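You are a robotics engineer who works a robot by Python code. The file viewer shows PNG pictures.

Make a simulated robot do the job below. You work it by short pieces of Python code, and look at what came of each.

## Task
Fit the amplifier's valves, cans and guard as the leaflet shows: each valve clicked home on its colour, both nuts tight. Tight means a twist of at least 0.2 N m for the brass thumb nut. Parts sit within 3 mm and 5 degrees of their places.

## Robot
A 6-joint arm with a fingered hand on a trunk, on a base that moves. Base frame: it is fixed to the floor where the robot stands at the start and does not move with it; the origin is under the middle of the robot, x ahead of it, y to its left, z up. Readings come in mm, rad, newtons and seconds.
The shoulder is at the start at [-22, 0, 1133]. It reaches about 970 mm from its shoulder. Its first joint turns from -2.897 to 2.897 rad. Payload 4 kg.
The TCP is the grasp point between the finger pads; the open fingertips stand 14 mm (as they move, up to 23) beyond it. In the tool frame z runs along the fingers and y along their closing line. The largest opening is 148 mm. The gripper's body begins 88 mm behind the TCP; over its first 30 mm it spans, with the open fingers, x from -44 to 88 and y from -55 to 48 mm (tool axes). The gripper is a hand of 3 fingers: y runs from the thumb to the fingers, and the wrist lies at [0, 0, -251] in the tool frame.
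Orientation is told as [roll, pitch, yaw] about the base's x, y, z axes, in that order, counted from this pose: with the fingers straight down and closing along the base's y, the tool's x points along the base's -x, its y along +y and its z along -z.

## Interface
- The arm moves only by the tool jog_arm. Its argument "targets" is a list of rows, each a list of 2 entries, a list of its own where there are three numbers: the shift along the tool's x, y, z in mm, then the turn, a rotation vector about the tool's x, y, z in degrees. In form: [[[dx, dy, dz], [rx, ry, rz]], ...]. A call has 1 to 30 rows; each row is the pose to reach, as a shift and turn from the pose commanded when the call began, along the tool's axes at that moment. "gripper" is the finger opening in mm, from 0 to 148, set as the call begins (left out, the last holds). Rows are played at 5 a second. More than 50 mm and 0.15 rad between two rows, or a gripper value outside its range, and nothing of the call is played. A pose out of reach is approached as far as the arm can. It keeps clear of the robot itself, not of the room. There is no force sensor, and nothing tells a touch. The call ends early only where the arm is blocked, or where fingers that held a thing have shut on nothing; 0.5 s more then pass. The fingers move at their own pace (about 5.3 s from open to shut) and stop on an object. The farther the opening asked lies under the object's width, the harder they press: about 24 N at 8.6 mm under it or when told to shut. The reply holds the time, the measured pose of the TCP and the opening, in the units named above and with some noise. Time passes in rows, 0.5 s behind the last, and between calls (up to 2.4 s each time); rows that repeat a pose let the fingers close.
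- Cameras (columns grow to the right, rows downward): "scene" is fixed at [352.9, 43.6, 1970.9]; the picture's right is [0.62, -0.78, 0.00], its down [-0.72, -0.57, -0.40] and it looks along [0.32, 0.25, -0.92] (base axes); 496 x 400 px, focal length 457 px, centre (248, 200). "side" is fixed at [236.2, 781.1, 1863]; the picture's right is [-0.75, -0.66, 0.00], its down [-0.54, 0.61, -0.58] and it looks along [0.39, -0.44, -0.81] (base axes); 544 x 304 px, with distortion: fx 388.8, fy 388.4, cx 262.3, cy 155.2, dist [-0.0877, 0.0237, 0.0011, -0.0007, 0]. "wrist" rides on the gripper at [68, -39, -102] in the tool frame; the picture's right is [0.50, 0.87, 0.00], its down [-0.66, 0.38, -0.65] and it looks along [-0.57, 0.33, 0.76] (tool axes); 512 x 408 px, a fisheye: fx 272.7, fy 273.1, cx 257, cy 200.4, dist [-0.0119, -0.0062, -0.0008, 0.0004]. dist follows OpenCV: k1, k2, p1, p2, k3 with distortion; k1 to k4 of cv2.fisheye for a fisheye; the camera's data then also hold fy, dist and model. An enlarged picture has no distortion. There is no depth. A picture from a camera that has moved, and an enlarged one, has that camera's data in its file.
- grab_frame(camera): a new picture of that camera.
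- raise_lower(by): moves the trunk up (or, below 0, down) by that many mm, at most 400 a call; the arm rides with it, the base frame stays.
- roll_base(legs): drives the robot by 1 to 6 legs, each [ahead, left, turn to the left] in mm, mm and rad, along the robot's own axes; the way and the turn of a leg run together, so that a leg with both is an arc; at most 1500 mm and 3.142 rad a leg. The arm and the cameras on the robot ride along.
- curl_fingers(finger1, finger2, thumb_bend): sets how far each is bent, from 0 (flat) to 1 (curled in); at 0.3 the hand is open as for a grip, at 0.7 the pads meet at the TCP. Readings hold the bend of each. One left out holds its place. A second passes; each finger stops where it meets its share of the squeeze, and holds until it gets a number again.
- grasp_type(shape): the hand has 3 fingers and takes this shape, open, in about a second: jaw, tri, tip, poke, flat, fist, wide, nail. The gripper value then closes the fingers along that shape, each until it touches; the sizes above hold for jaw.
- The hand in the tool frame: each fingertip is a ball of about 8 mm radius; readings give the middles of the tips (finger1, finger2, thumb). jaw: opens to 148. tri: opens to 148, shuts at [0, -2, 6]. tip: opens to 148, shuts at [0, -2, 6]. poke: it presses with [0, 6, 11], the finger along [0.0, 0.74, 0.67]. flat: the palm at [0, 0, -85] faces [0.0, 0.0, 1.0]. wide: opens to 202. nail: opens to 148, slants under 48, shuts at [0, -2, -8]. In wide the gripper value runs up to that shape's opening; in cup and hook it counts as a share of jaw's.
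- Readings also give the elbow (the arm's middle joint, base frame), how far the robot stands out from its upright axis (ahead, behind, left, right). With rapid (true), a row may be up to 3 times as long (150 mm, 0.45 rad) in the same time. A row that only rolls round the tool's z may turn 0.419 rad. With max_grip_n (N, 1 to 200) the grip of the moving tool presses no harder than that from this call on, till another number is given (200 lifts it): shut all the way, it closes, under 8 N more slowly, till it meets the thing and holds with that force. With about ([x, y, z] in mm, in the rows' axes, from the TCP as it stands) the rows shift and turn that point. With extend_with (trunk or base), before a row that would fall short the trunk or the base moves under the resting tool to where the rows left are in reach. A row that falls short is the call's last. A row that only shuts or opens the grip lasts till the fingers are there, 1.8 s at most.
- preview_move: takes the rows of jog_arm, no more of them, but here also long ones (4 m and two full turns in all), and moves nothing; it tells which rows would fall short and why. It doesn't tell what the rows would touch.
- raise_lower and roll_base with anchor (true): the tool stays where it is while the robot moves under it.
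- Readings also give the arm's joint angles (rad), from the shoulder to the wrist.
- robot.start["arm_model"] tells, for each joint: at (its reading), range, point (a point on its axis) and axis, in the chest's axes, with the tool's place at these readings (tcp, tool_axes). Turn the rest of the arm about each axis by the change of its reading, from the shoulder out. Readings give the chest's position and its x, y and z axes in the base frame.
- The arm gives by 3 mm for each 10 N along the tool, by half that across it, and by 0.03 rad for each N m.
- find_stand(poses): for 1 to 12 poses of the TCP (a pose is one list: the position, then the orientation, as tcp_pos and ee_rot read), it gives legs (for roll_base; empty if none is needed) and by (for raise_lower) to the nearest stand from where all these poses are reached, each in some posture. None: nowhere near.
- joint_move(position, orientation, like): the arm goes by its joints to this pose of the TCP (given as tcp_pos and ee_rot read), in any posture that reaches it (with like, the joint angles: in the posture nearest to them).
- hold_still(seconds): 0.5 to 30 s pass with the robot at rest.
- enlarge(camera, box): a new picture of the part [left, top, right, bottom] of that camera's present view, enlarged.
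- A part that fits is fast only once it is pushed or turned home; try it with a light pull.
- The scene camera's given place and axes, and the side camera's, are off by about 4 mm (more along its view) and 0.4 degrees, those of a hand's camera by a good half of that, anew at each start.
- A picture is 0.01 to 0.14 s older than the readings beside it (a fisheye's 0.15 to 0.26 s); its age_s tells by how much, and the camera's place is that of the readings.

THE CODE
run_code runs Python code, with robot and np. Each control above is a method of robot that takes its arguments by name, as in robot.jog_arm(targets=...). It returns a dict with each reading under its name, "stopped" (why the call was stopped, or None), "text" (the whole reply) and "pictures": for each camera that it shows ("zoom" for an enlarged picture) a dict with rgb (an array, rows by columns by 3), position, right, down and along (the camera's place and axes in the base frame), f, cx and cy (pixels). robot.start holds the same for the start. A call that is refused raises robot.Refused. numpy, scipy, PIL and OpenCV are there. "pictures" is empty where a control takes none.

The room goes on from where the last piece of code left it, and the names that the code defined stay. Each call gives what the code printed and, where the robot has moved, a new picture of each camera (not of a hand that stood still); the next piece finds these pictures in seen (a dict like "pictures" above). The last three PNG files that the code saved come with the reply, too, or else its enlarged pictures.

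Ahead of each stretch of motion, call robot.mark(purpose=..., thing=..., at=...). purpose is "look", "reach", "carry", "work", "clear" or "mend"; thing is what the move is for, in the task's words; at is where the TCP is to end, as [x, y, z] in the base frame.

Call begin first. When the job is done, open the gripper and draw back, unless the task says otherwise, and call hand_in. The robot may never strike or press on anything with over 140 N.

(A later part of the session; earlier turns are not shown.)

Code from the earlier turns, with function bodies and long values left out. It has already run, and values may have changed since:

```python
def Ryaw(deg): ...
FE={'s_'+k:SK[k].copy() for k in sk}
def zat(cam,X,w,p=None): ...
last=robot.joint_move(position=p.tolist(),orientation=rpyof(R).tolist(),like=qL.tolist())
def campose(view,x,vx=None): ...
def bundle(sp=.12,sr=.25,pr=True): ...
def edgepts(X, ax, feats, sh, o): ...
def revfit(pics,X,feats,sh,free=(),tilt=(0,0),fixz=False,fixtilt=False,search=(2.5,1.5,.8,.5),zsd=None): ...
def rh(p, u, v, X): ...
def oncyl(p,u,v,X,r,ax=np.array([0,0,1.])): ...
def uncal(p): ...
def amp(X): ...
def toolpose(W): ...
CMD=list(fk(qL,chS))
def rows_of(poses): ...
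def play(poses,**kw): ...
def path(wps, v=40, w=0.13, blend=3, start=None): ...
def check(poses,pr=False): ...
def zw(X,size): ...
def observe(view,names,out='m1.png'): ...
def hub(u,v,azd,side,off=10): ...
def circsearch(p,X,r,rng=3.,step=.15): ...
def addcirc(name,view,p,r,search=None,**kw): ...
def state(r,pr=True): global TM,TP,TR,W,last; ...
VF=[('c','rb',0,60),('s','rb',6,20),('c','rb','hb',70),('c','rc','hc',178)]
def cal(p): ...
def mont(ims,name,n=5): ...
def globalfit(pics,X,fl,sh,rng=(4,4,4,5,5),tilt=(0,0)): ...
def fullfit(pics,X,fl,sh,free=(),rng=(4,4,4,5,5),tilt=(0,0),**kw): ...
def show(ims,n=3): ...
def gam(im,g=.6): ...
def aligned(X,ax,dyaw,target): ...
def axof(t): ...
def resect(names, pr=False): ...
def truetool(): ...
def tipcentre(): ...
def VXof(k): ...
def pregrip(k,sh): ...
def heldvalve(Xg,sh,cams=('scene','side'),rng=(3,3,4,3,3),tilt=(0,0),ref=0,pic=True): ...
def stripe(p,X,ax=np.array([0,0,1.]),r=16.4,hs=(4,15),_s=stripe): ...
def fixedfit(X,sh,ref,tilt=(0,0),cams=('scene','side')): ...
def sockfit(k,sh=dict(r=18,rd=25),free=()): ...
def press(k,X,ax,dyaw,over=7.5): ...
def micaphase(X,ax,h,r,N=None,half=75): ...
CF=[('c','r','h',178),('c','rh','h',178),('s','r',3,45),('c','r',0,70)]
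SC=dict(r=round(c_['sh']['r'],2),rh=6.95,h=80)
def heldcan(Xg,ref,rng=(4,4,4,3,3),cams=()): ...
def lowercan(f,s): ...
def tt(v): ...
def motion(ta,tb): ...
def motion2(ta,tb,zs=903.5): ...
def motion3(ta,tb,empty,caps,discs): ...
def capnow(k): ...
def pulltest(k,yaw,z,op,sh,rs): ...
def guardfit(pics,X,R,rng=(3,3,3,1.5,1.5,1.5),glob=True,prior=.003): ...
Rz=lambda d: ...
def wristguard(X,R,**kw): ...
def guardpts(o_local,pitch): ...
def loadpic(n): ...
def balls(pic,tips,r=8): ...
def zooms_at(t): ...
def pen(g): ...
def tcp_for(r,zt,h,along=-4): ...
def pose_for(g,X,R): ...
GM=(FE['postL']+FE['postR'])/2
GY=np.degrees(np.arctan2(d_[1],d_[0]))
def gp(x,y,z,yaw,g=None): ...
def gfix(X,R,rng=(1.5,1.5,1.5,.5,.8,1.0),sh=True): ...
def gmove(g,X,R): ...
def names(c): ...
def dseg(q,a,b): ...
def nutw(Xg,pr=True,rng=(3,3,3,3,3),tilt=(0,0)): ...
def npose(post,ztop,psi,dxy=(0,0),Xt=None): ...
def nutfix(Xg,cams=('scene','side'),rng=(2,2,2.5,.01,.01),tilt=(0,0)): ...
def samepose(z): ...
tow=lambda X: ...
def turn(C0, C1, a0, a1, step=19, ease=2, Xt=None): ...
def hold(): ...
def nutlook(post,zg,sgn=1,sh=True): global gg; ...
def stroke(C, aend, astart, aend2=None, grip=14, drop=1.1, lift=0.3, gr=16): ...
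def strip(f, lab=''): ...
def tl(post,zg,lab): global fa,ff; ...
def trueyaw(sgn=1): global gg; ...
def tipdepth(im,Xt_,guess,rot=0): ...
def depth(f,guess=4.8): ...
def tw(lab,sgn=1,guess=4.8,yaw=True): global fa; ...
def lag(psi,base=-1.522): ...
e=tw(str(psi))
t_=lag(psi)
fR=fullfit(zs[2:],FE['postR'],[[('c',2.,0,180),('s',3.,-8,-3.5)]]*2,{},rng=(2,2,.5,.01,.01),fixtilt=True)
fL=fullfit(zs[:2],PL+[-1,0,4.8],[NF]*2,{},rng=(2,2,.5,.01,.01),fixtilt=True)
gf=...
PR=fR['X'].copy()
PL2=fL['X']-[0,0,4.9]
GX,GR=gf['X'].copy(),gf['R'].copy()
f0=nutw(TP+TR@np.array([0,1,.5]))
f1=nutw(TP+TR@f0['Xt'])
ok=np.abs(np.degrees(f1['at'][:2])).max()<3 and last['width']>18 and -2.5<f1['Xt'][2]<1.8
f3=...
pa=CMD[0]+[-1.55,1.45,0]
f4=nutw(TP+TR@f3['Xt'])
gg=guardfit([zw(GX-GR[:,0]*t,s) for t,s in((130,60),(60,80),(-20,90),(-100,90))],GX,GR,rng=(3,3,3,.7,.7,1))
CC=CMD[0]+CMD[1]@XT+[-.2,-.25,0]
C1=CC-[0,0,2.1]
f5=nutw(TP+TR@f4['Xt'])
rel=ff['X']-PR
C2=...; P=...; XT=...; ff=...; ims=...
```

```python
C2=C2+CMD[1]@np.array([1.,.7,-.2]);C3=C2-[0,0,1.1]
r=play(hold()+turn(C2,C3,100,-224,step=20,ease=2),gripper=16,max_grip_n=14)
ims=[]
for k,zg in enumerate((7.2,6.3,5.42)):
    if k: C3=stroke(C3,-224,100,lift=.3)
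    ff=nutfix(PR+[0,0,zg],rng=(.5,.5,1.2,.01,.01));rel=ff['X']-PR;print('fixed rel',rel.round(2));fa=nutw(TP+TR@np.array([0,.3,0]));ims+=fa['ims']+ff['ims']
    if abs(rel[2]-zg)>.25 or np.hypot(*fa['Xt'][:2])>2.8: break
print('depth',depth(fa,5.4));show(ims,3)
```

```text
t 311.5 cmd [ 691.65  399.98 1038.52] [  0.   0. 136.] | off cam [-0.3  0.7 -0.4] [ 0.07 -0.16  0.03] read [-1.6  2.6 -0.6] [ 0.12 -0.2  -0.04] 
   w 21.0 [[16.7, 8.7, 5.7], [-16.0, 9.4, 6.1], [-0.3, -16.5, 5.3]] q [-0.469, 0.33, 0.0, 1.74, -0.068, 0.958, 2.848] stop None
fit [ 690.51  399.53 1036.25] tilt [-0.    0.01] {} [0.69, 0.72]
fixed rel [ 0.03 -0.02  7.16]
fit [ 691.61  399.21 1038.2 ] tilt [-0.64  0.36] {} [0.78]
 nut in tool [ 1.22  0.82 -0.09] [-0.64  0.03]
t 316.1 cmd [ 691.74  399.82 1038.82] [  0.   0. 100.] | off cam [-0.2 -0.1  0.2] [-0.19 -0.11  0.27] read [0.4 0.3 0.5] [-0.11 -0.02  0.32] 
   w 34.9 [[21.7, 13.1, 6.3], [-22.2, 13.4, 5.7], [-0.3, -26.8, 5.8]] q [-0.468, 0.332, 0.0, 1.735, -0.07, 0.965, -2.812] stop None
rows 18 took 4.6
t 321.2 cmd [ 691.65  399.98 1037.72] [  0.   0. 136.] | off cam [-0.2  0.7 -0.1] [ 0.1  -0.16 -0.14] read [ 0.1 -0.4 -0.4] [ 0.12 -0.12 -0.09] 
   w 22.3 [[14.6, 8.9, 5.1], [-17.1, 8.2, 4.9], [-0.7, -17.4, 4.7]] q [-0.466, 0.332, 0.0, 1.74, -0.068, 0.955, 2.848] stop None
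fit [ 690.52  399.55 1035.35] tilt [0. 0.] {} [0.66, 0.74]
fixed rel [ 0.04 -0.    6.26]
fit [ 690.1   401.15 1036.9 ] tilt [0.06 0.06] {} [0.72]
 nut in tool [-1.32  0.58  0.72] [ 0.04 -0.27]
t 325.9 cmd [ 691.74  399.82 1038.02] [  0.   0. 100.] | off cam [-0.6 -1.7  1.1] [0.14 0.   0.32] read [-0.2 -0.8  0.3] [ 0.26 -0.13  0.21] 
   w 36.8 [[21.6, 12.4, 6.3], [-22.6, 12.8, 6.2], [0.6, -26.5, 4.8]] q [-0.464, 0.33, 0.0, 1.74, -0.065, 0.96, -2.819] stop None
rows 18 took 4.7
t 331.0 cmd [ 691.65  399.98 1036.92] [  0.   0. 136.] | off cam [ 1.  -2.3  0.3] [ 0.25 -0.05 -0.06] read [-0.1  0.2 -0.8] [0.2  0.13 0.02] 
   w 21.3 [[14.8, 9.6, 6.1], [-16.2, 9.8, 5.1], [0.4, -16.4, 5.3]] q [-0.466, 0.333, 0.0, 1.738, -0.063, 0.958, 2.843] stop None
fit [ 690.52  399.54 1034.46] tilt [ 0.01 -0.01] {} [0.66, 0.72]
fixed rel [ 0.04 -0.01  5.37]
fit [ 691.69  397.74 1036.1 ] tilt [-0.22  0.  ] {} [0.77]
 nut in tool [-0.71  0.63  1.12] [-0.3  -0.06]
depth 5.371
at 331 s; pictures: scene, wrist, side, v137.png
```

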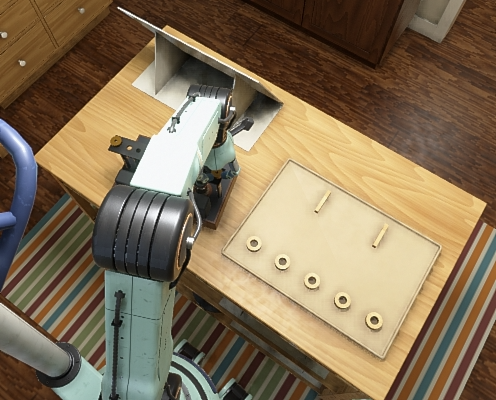

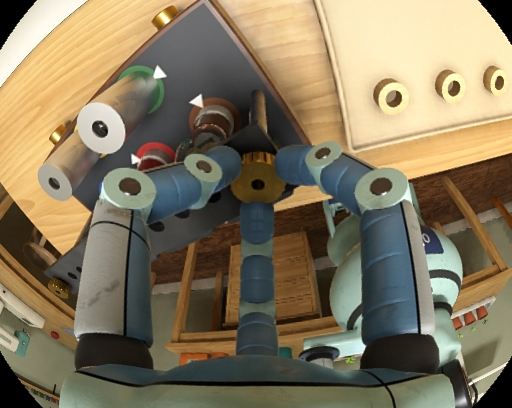

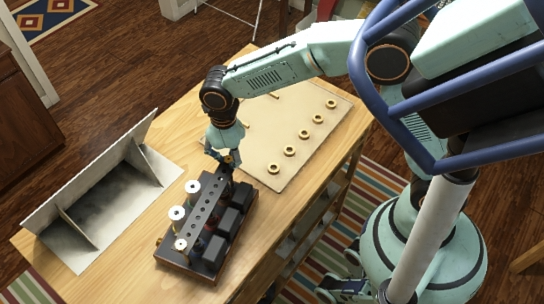

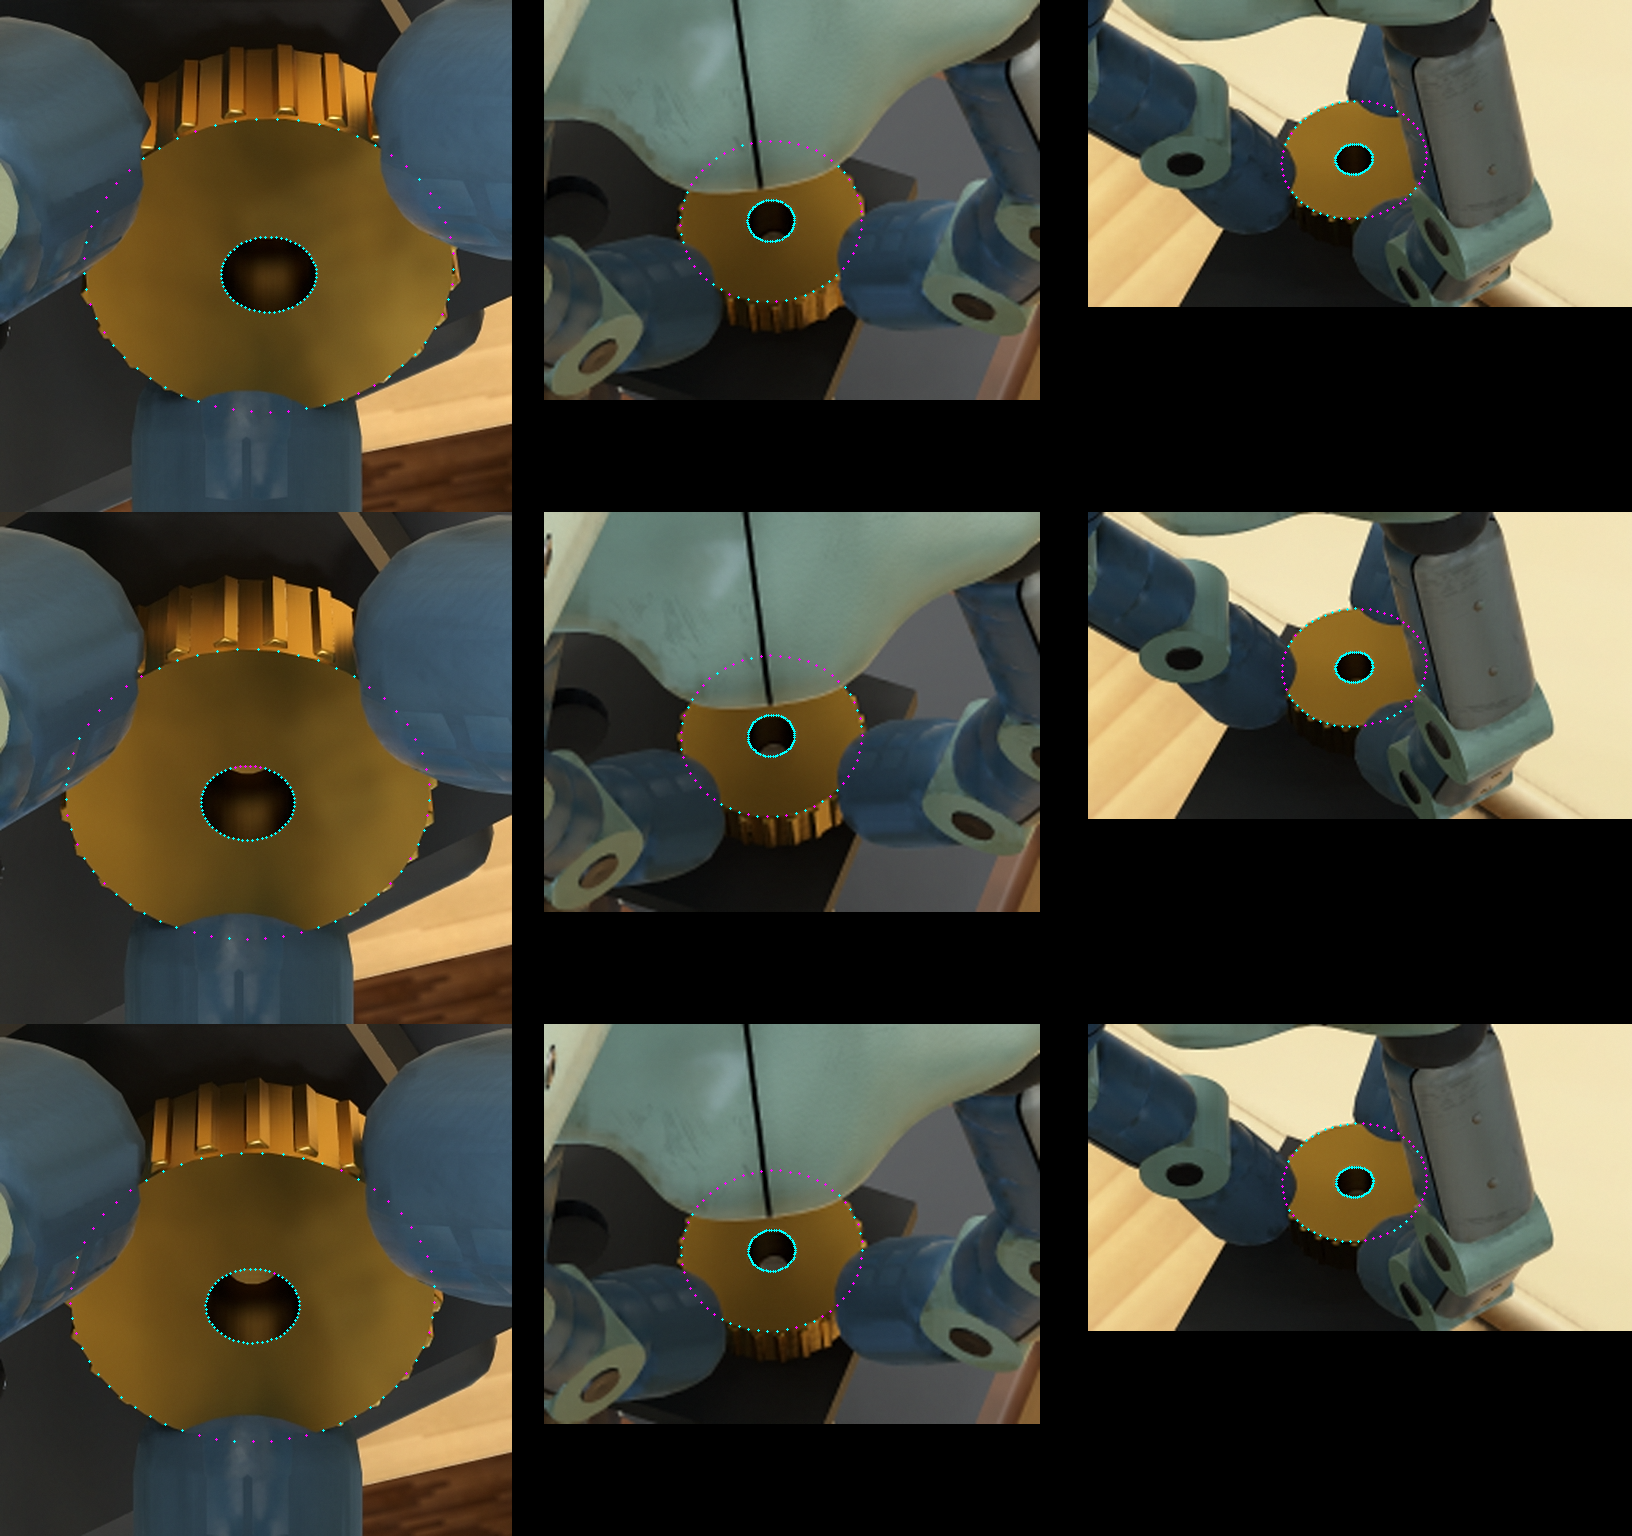

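```python
ST=[];NI=[]
C5=C3+CMD[1]@np.array([-.2,.1,.4])
play(hold()+turn(C3,C5,-224,100,step=22,ease=2),gripper=36);tw('100 open',sgn=-1,guess=5.4,yaw=False)
dv=fa['Xt']-[0,.3,.6];print('off',dv.round(2))
if np.abs(dv).max()>1.:
    C5=C5+CMD[1]@(.7*dv);play([(C5-CMD[1]@XT,CMD[1].copy())]*4,gripper=14,max_grip_n=24)
else: play(hold(),gripper=14,max_grip_n=24)
tw('100 shut',sgn=-1,guess=5.4,yaw=False)
Cc=C5-[0,0,.7];psi=-110
play(turn(C5,Cc,100,psi,step=16,ease=3));e0=tw(str(psi),sgn=-1);lag(psi,-1.531)
show(ST,1);show(NI,3)
```

```text
t 335.6 cmd [ 691.53  399.88 1036.52] [  0.   0. 100.] | off cam [-0.8 -0.6  2.3] [-0.02  0.02  0.11] read [-0.8 -0.9 -0.6] [-0.08  0.1   0.04] 
   w 37.0 [[22.0, 13.8, 5.7], [-22.3, 12.4, 6.4], [0.1, -26.0, 6.1]] q [-0.466, 0.332, 0.0, 1.74, -0.068, 0.96, -2.812] stop None
fit [ 690.67  399.49 1036.97] tilt [-0.11  0.17] {} [0.87]
 nut in tool [-0.26  0.03  1.84] [-0.18  0.1 ]
100 open DEPTH 5.347
 knurl phase in hand -6.9
 tips about the nut [(32, 26.2), (151, 25.3), (-89, 26.0)]
off [-0.26 -0.27  1.24]
t 337.2 cmd [ 691.68  400.09 1035.66] [  0.   0. 100.] | off cam [ 1.2 -0.6  0.4] [-0.05  0.   -0.05] read [-0.6 -0.6 -0.4] [-0.08  0.1  -0.08] 
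   w 24.2 [[16.2, 8.7, 5.3], [-14.8, 9.6, 4.4], [-0.2, -16.5, 5.1]] q [-0.468, 0.335, 0.0, 1.74, -0.068, 0.958, -2.808] stop None
fit [ 692.84  399.76 1036.27] tilt [-0.09  0.08] {} [0.73]
 nut in tool [-0.24 -0.02 -0.22] [-0.05  0.09]
100 shut DEPTH 5.35
 knurl phase in hand -6.2
 tips about the nut [(28, 18.6), (147, 17.5), (-90, 16.5)]
t 341.0 cmd [ 691.1   400.15 1034.96] [   0.    0. -110.] | off cam [-0.5 -1.3 -0.6] [ 0.13 -0.12  0.07] read [-1.2 -0.5 -0.7] [ 0.23 -0.02  0.05] 
   w 24.8 [[16.1, 8.4, 4.2], [-14.1, 9.8, 3.8], [-0.2, -16.5, 5.1]] q [-0.466, 0.333, 0.0, 1.745, -0.066, 0.949, 0.855] stop None
fit [ 690.44  398.53 1034.89] tilt [-0.12 -0.15] {} [0.78]
 nut in tool [-0.35 -0.05 -0.54] [-0.01  0.  ]
-110 DEPTH 4.809
 knurl phase in hand 6.5
 tips about the nut [(27, 18.5), (144, 16.9), (-89, 16.5)]
guard [ 648.24  519.7  1021.24] yaw,pitch,roll [108.87  -0.33   0.02] [0.37, 0.71, 0.73, 0.92]
true tool - cmd [-0.49 -0.11 -1.27] [-0.092 -0.493  0.465]
 TORQUE by joints, cam, reading [-0.    0.04  0.03]
at 341 s; pictures: scene, wrist, side, v138.png, v139.png
```

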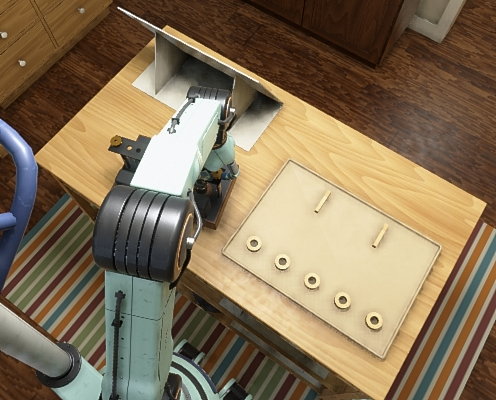

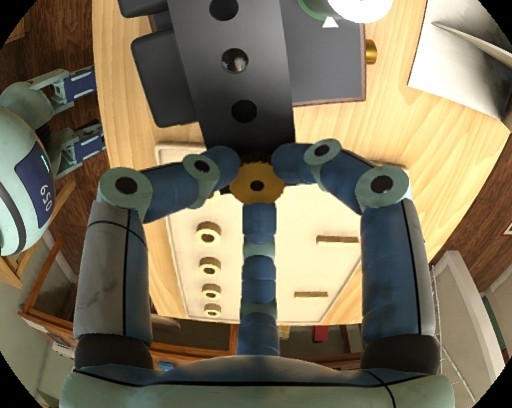

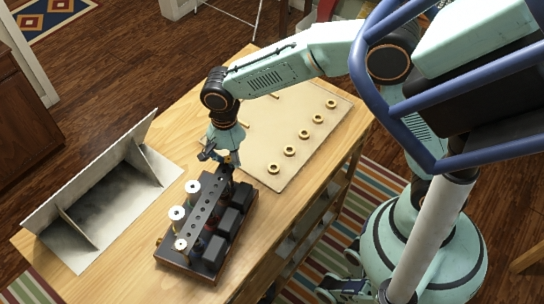

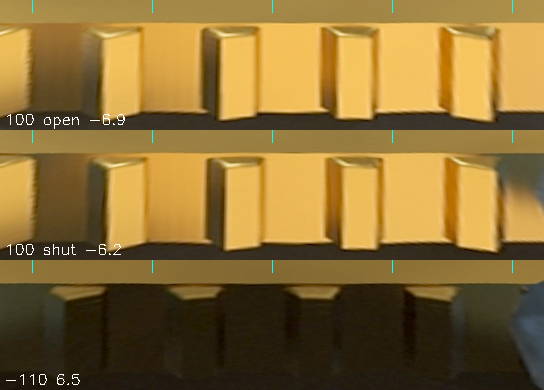

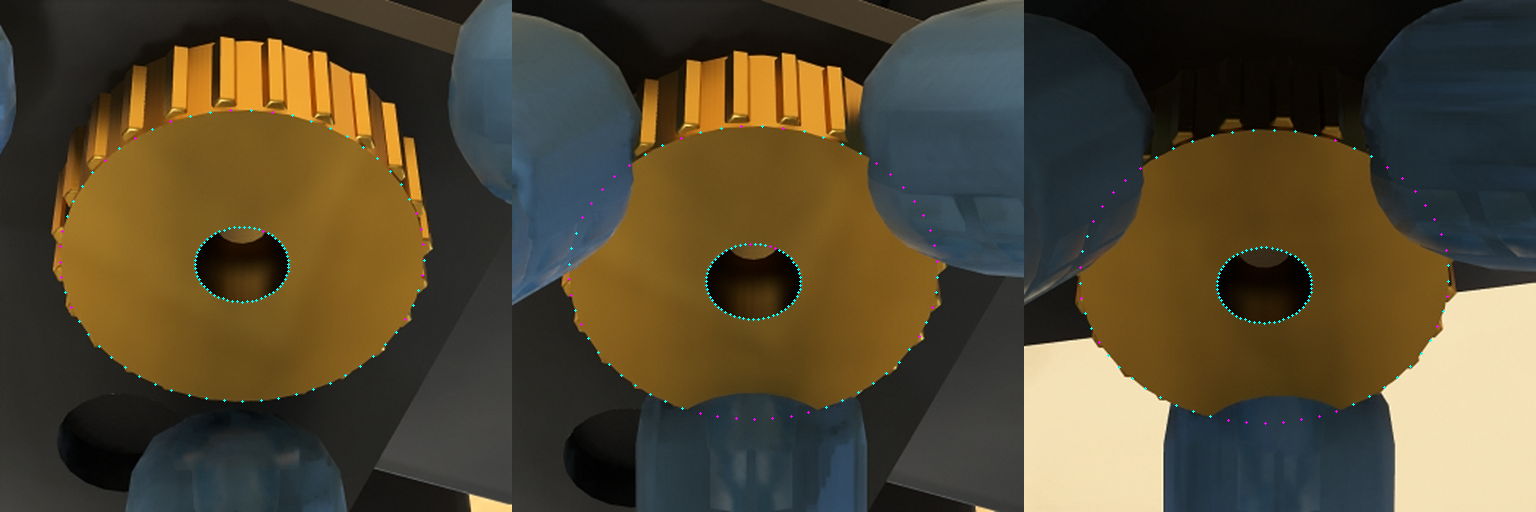

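```python
def tstep(d_,sp=5,dz=.0):
    global Cc,psi,e,t_
    Cn=Cc-[0,0,dz];play(turn(Cc,Cn,psi,psi-d_,step=sp,ease=.8));psi-=d_;Cc=Cn
    e=tw(str(psi),sgn=-1);t_=lag(psi,-1.531);print(' TORQUE by guard %.2f'%(np.radians(e[2]-e0[2])/.03))
    return min(t[2] for t in last['fingertips'])-fa['Xt'][2]>2.8 and np.hypot(*(fa['Xt'][:2]-[-.3,0]))<1.8
for d_ in(13,13):
    if not tstep(d_): break
show(ST,1);show(NI[-3:],3)
```

```text
t 342.1 cmd [ 691.13  400.21 1034.96] [   0.    0. -123.] | off cam [-1.7 -0.8 -0.2] [0.04 0.19 0.3 ] read [-1.3 -0.7 -0.6] [0.04 0.18 0.39] 
   w 24.7 [[16.1, 8.4, 4.2], [-14.1, 9.8, 3.8], [-0.2, -16.5, 5.1]] q [-0.466, 0.335, 0.0, 1.744, -0.066, 0.955, 1.075] stop None
fit [ 689.42  399.22 1035.14] tilt [ 0.1  -0.15] {} [0.76]
 nut in tool [-0.15  0.04 -0.39] [-0.14 -0.02]
-123 DEPTH 4.778
 knurl phase in hand 3.4
 tips about the nut [(27, 18.3), (145, 17.0), (-90, 16.5)]
guard [ 649.01  521.   1021.23] yaw,pitch,roll [107.96  -0.21   0.6 ] [0.32, 0.7, 0.81, 0.77]
true tool - cmd [-0.65 -0.37 -1.12] [ 0.11  -0.687  1.603]
 TORQUE by joints, cam, reading [0.23 0.17 0.23]
 TORQUE by guard 0.66
t 343.2 cmd [ 691.17  400.26 1034.96] [   0.    0. -136.] | off cam [ 0.4 -1.  -0.7] [0.02 0.26 0.66] read [-1.2 -0.4 -0.7] [-0.08  0.33  0.55] 
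   w 24.8 [[16.1, 8.4, 4.2], [-14.1, 9.8, 3.8], [-0.2, -16.5, 5.1]] q [-0.466, 0.337, 0.0, 1.74, -0.066, 0.958, 1.297] stop None
fit [ 691.51  399.11 1035.04] tilt [ 0.   -0.24] {} [0.81]
 nut in tool [-0.13  0.01 -0.76] [-0.35 -0.02]
-136 DEPTH 4.746
 knurl phase in hand 2.0
 tips about the nut [(27, 18.3), (145, 17.1), (-90, 16.5)]
guard [ 651.06  520.8  1020.99] yaw,pitch,roll [107.98  -0.1    0.23] [0.43, 0.8, 0.71, 0.84]
true tool - cmd [-0.55 -0.38 -1.6 ] [ 0.066 -0.237  1.952]
 TORQUE by joints, cam, reading [0.39 0.39 0.32]
 TORQUE by guard 0.87
at 343 s; pictures: scene, wrist, side, v140.png, v141.png
```

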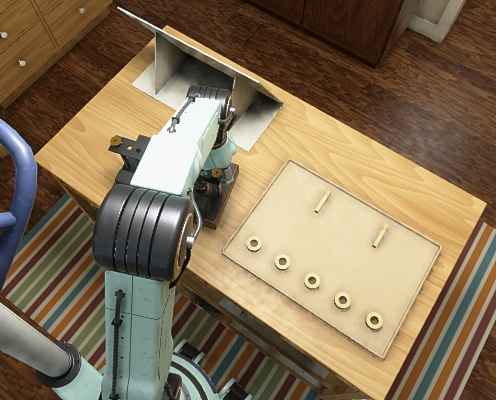

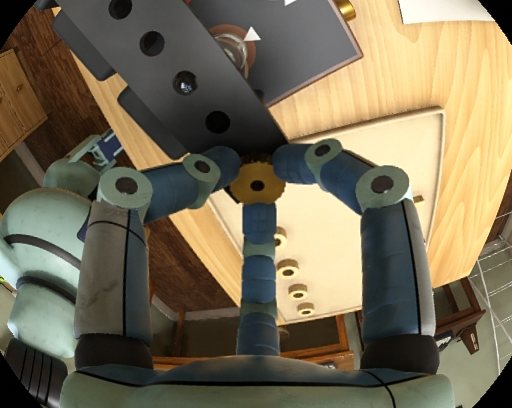

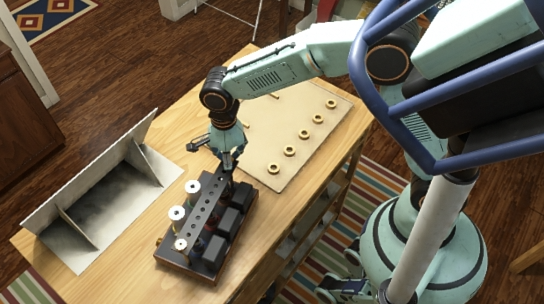

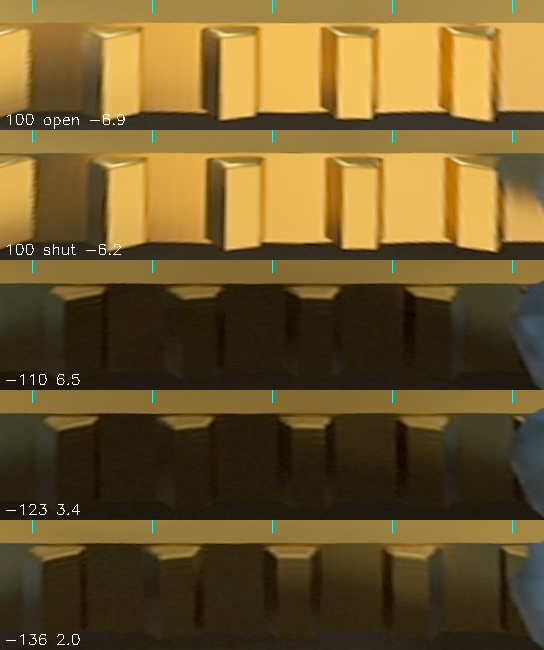

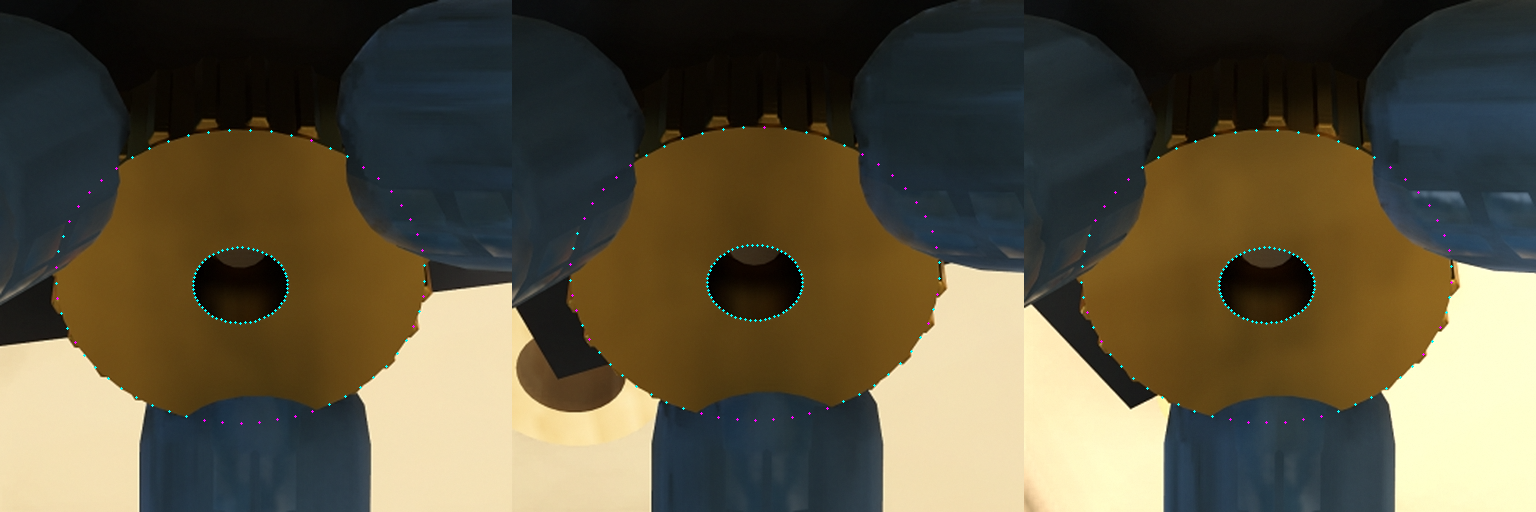

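```python
fL=nutfix(PL2+[0,0,4.9],rng=(6,6,.5,.01,.01));print('left nut moved',(fL['X']-PL2).round(2))
assert np.hypot(*(fL['X']-PL2)[:2])<1
tstep(5,sp=3)
ea=e.copy()
robot.mark(purpose='clear',thing='second thumb nut',at=[float(PR[0]),float(PR[1]),1075.])
play(hold(),gripper=44);eb=tw('open',sgn=-1);lag(psi,-1.531);print('spring-back',(ea-eb).round(2))
show(ST[-5:],1);show(NI[-3:],3)
```

```text
fit [ 605.67  641.28 1033.81] tilt [-0.01  0.  ] {} [0.86, 0.81]
left nut moved [0.   0.   4.72]
t 344.2 cmd [ 691.19  400.28 1034.96] [   0.    0. -141.] | off cam [-0.2 -0.4 -0.1] [0.13 0.18 0.16] read [1.4 1.2 0.2] [0.1  0.15 0.17] 
   w 24.8 [[14.8, 7.4, 4.4], [-14.7, 10.6, 5.2], [-0.2, -16.5, 5.1]] q [-0.464, 0.339, 0.0, 1.738, -0.065, 0.956, 1.391] stop None
fit [ 689.25  398.76 1035.56] tilt [ 0.  -0.2] {} [0.78]
 nut in tool [-2.05 -0.25 -0.74] [-0.18 -0.05]
-141 DEPTH 4.762
 knurl phase in hand -5.2
 tips about the nut [(24, 18.5), (139, 16.7), (-84, 16.4)]
guard [ 647.23  519.98 1021.68] yaw,pitch,roll [108.76  -0.07  -0.04] [0.4, 0.85, 0.81, 0.87]
true tool - cmd [ 1.06  0.53 -1.82] [ 0.136 -0.06   0.671]
 TORQUE by joints, cam, reading [0.1 0.1 0.1]
 TORQUE by guard 0.12
t 345.4 cmd [ 691.19  400.28 1034.96] [   0.    0. -141.] | off cam [ 0.4 -1.3  0.8] [ 0.13  0.2  -0.14] read [ 0.  -1.6  0.2] [ 0.19  0.22 -0.23] 
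   w 44.8 [[26.1, 14.9, 5.9], [-25.4, 15.1, 6.6], [0.4, -29.7, 4.5]] q [-0.464, 0.335, 0.0, 1.742, -0.065, 0.956, 1.396] stop None
fit [ 691.4   399.52 1036.04] tilt [ 0.01 -0.18] {} [0.89]
 nut in tool [ 0.19 -0.51 -0.31] [-0.18 -0.08]
open DEPTH 4.902
 knurl phase in hand 7.2
 tips about the nut [(31, 30.1), (149, 30.0), (-90, 29.2)]
guard [ 648.23  520.3  1022.16] yaw,pitch,roll [109.29  -0.12  -0.04] [0.46, 0.84, 0.78, 0.86]
true tool - cmd [-0.47 -1.03 -1.26] [ 0.082 -0.051 -0.16 ]
 TORQUE by joints, cam, reading [-0.07 -0.08 -0.14]
spring-back [ 0.05 -0.01  0.83]
at 345 s; pictures: scene, wrist, side, v142.png, v143.png
```

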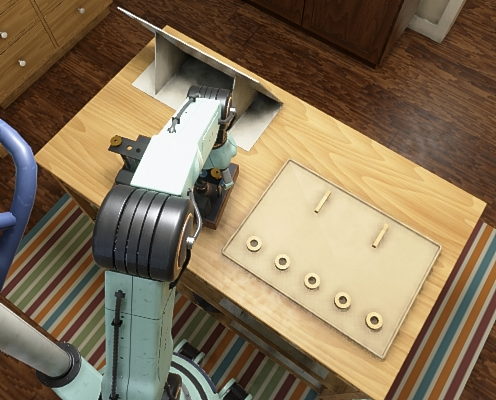

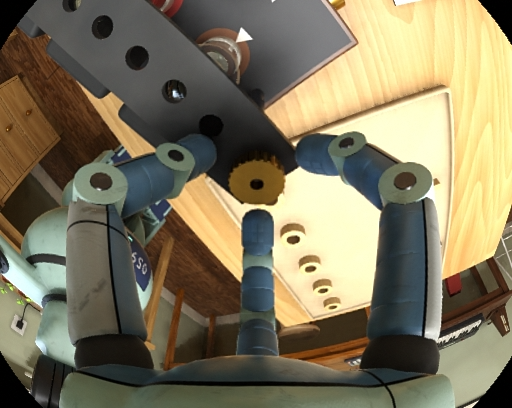

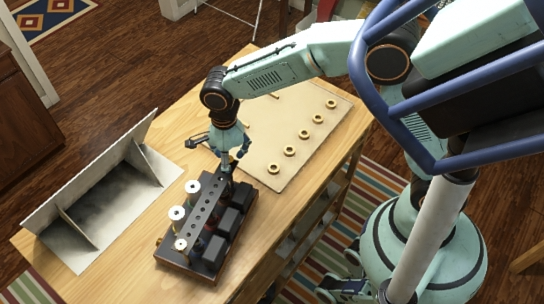

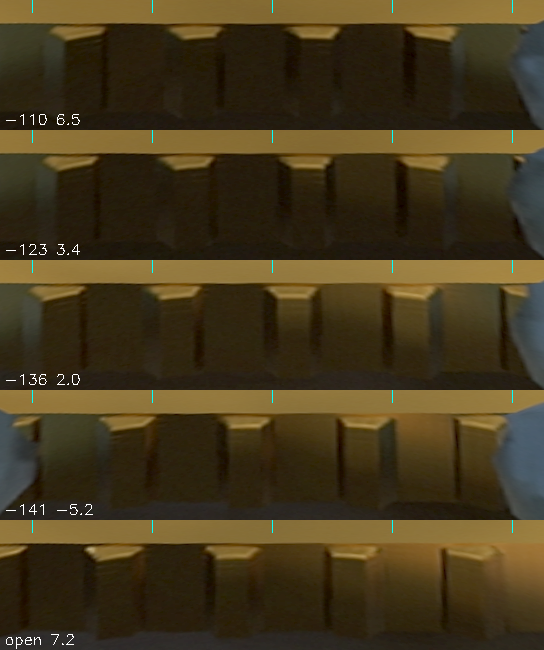

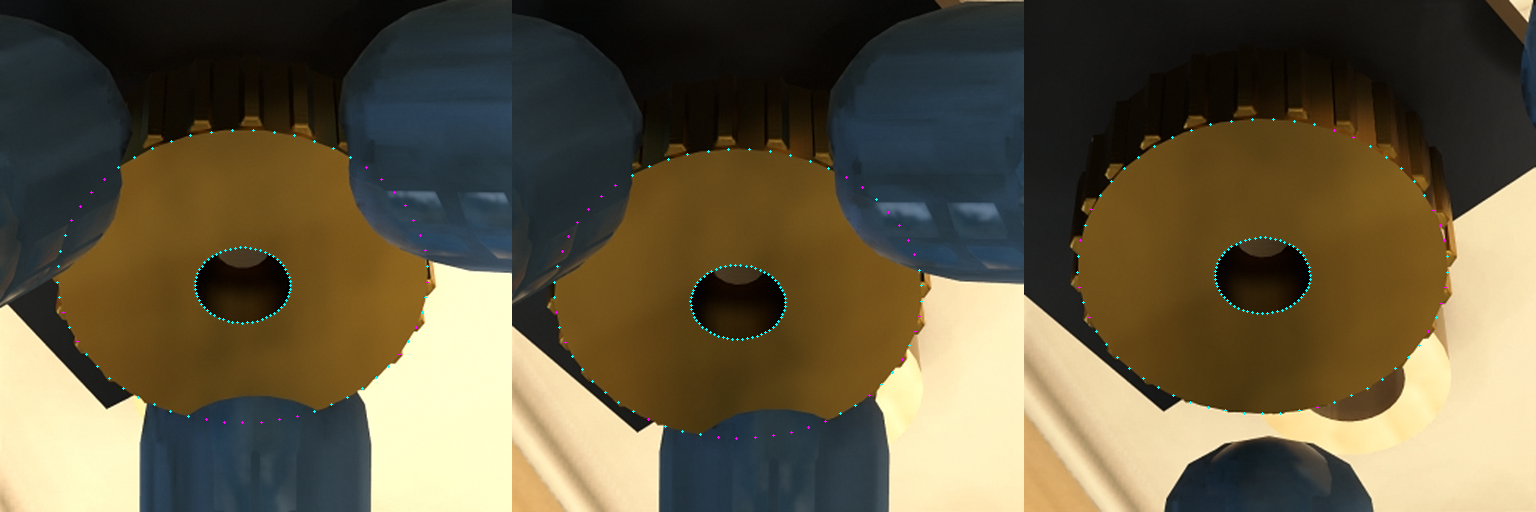

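```python
pa=CMD[0].copy()
P=path([(pa+[0,0,35],None,12),([680,340,1110],None,25),([665,170,1120],None,32)],blend=2.5)
check(P)
robot.mark(purpose='clear',thing='amplifier',at=[665.,170.,1120.])
r=play(P,gripper=80)
fL=nutfix(PL2+[0,0,4.9],rng=(2,2,.6,.01,.01));fR2=nutfix(PR+[0,0,4.9],rng=(2,2,.6,.01,.01));print('nuts',(fL['X']-PL2).round(2),(fR2['X']-PR).round(2))
gf=guardfit([zat('side',GX+GR[:,0]*80,48),zat('side',GX-GR[:,0]*80,48),zat('scene',GX-GR[:,0]*80,48),zat('scene',GX+GR[:,0]*80,48)],GX,GR,rng=(1.5,1.5,1,.6,.3,.8))
d_=fL['X']-fR2['X'];ay=np.degrees(np.arctan2(d_[1],d_[0]));am=(fL['X']+fR2['X'])/2
amp=lambda X:np.r_[am[:2],GM[2]]+Rz(ay-GY)@(np.array(X)-GM)
print('amp turned',ay-GY,'guard off',(gf['X']-am).round(2))
ims=[]
for c in('yellow','green'):
    Xg=amp(FE['s_'+c]);Xg[2]=983.3
    f=fullfit([zat('scene',Xg,30),zat('side',Xg,30)],Xg,[[('c',6.9,0,180),('c','R',0,180)]]*2,{'R':21.},free=('R',),rng=(2,2,1.5,.01,.01),fixtilt=True) if 0 else None
print(CF,SC)
ctr=np.r_[am[:2]+[20,5],960]
show([zat('scene',ctr,150)['rgb'],zat('side',ctr,230)['rgb']],2)
ims=[]
for c in('blue','red','brown','yellow','green'):
    Xg=amp(FE['s_'+c])+[0,0,25]
    ims+=[gam(zat('scene',Xg,50)['rgb'],.7),gam(zat('side',Xg,64)['rgb'],.7)]
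show(ims,4)
```

```text
14 rows; joint margins [2.39 1.51 0.68 2.79 0.91 1.6 ]
every row is in reach
fingertips at the last pose, as now bent (base frame): [[694.0, 174.0, 1114.0], [655.0, 142.0, 1114.0], [646.0, 193.0, 1115.0]]
t 348.6 cmd [ 665.  170. 1120.] [   0.    0. -141.] | off cam [ 0.2 -1.1  0.7] [ 0.15  0.14 -0.23] read [-0.5 -1.8 -1. ] [ 0.3   0.17 -0.23] 
   w 79.1 [[41.5, 23.9, 5.4], [-41.7, 23.1, 6.7], [-0.7, -48.2, 4.6]] q [0.04, 0.044, 0.0, 1.881, 0.009, 1.096, 0.853] stop None
fit [ 605.67  641.29 1033.98] tilt [-0. -0.] {} [0.87, 0.8]
fit [ 690.51  399.55 1033.96] tilt [-0.  0.] {} [0.91, 0.87]
nuts [0.   0.01 4.88] [0.03 0.   4.87]
guard [ 647.39  520.51 1019.93] yaw,pitch,roll [109.27  -0.05  -0.32] [0.91, 0.79, 0.77, 0.8]
amp turned 0.325411763325576 guard off [ -0.7    0.09 -14.04]
[('c', 'r', 'h', 178), ('c', 'rh', 'h', 178), ('s', 'r', 3, 45), ('c', 'r', 0, 70)] {'r': 20.45, 'rh': 6.95, 'h': 80}
at 349 s; pictures: scene, wrist, side, v144.png, v145.png
```

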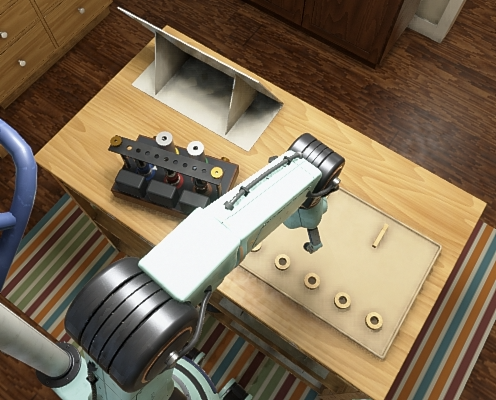

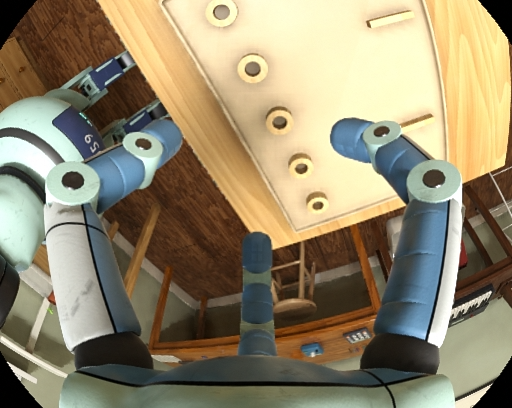

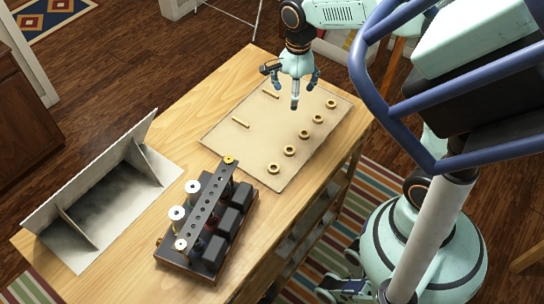

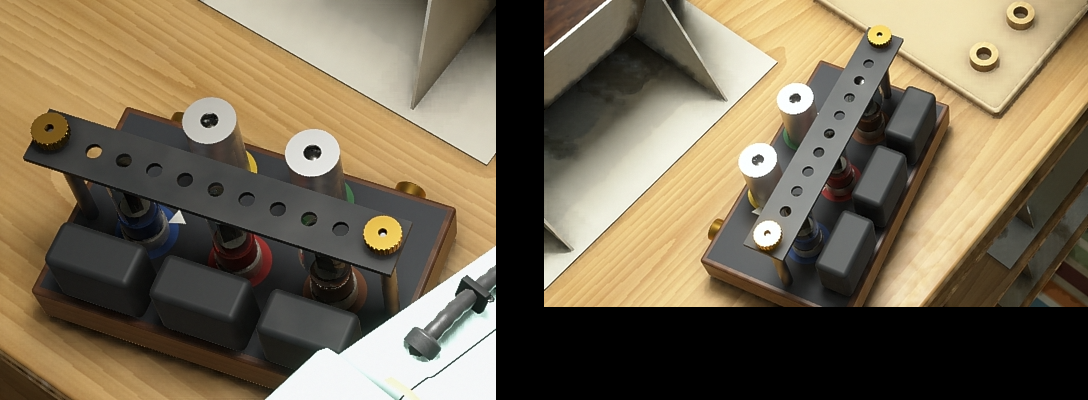

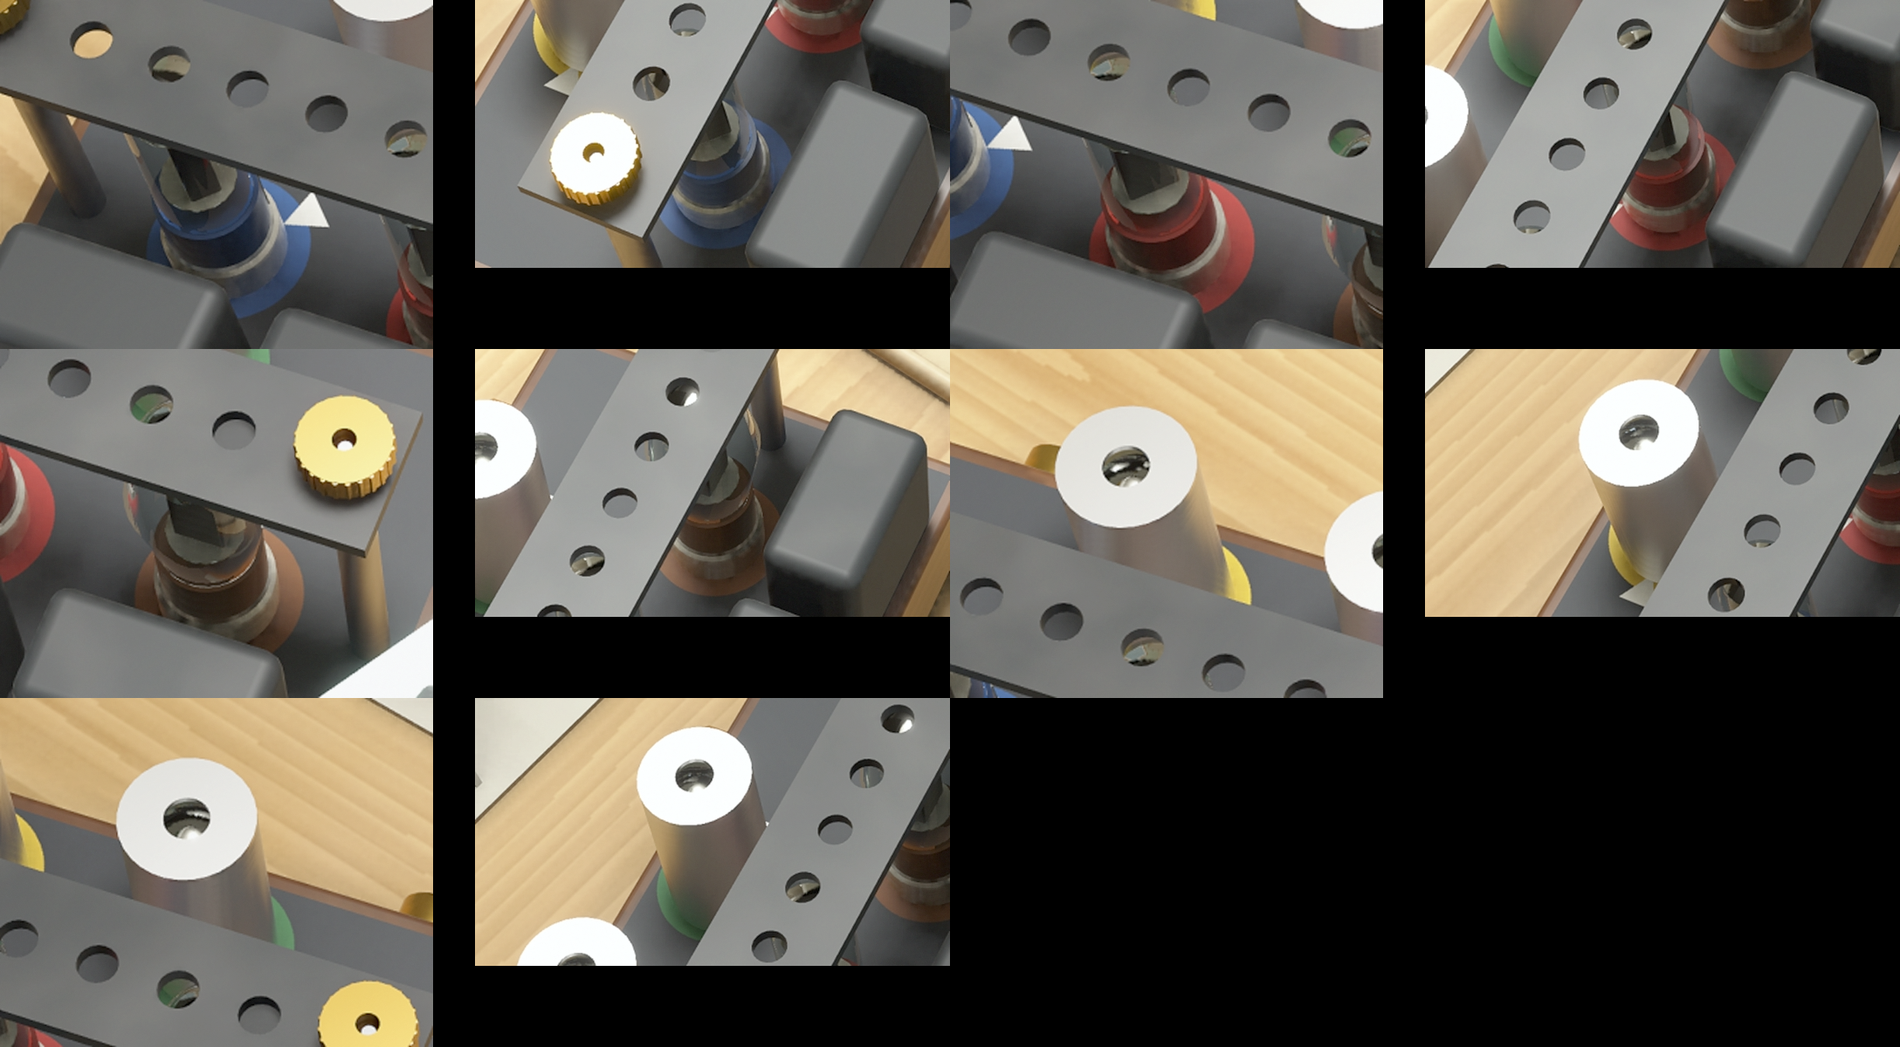

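```python
ims=[]
for c in('yellow','green'):
    Xg=amp(FE['s_'+c]);Xg[2]=983.3
    f=fullfit([zat('scene',Xg,32),zat('side',Xg,40)],Xg,[[('c',6.95,0,180),('c',20.45,0,180)]]*2,{},rng=(2,2,1.5,1.5,1.5));print('can',c,(f['X']-Xg).round(2));ims+=f['ims']
print(VF)
for k in('SH','SHV','SV_','VS','SHP'):
    if k in globals(): print(k,globals()[k])
for c in('blue','red','brown'):
    Xg=amp(FE['s_'+c]);zs=[zat('scene',Xg+[0,0,10],32),zat('side',Xg+[0,0,10],40)]
    ims+=[gam(z['rgb'],.6) for z in zs]
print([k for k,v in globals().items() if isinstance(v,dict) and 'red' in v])
show(ims,4)
```

```text
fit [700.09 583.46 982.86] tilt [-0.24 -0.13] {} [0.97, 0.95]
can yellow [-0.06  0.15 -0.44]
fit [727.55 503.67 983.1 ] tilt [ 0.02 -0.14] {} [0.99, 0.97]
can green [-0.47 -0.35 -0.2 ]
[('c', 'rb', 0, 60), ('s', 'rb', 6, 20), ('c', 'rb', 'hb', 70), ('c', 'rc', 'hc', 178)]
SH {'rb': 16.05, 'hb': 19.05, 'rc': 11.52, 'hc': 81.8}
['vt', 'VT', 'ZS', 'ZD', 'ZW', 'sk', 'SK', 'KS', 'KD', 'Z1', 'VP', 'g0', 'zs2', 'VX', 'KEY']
at 349 s; pictures: v146.png
```

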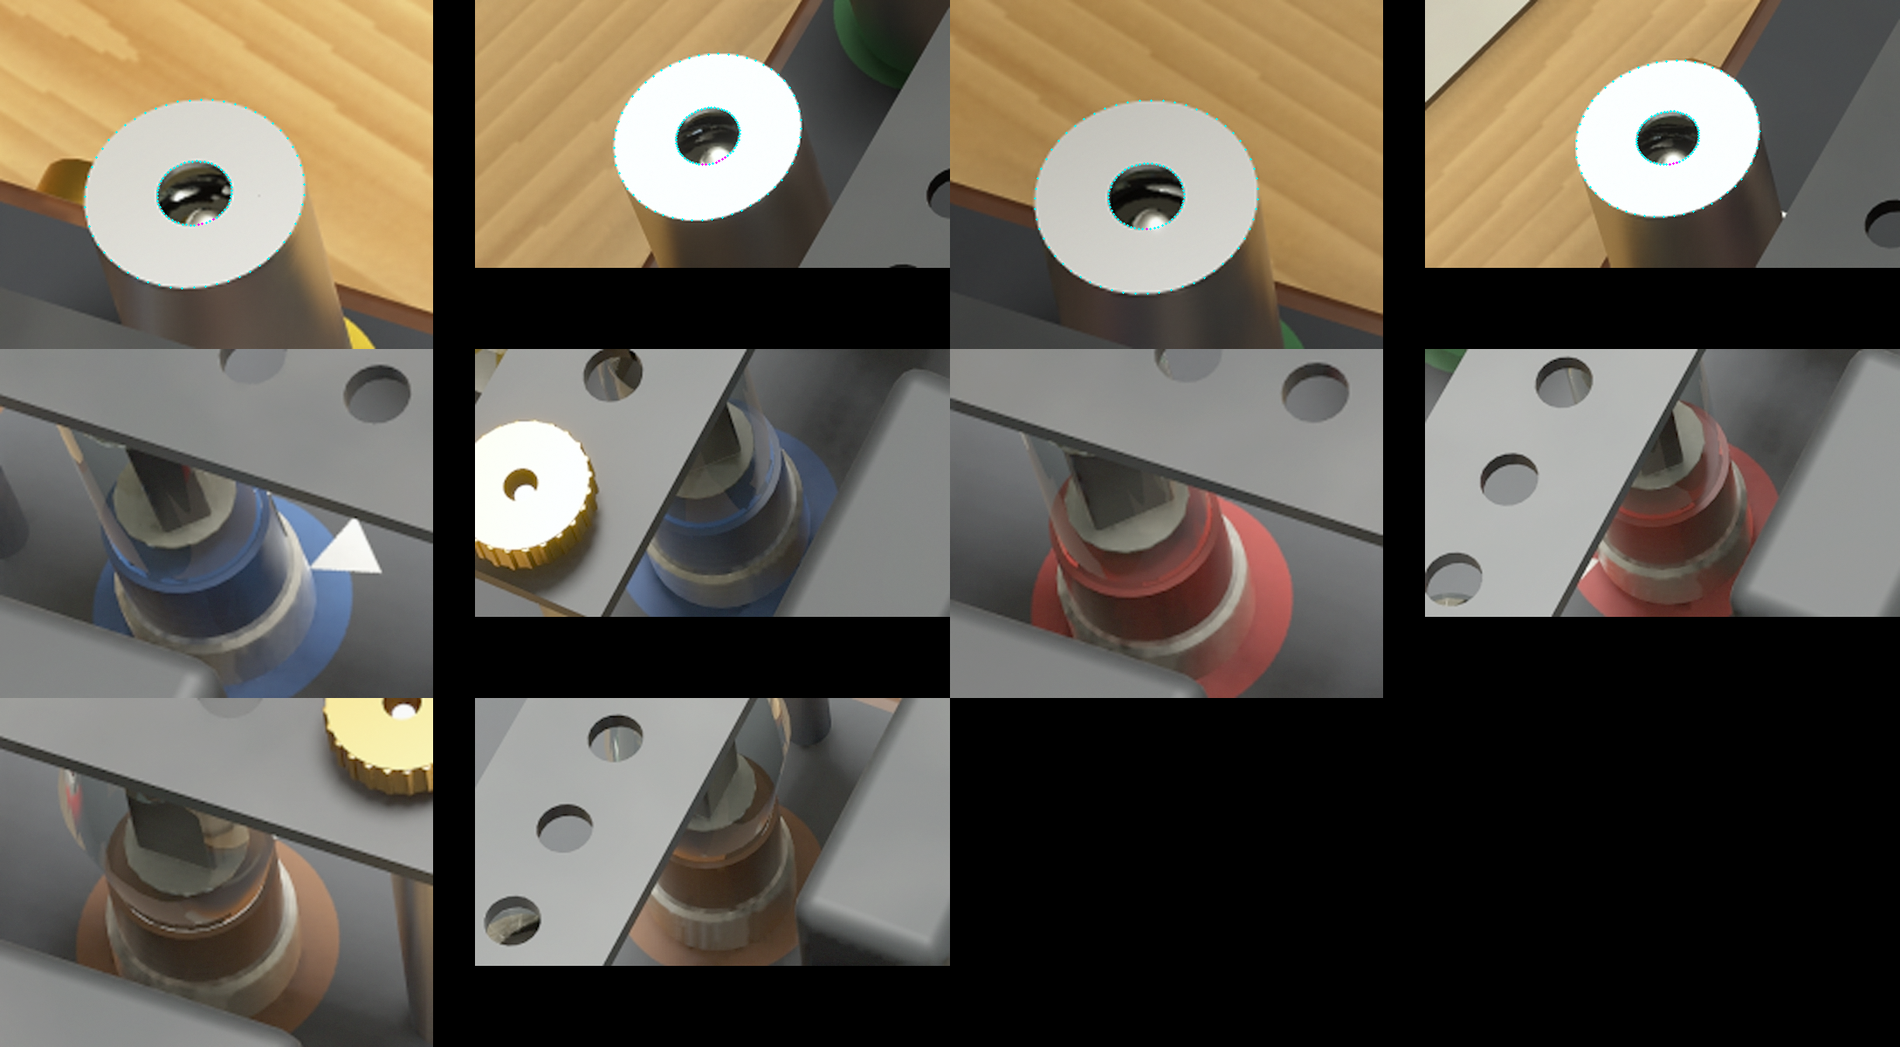

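Request:
hand_in()

```text
Handed in.
```

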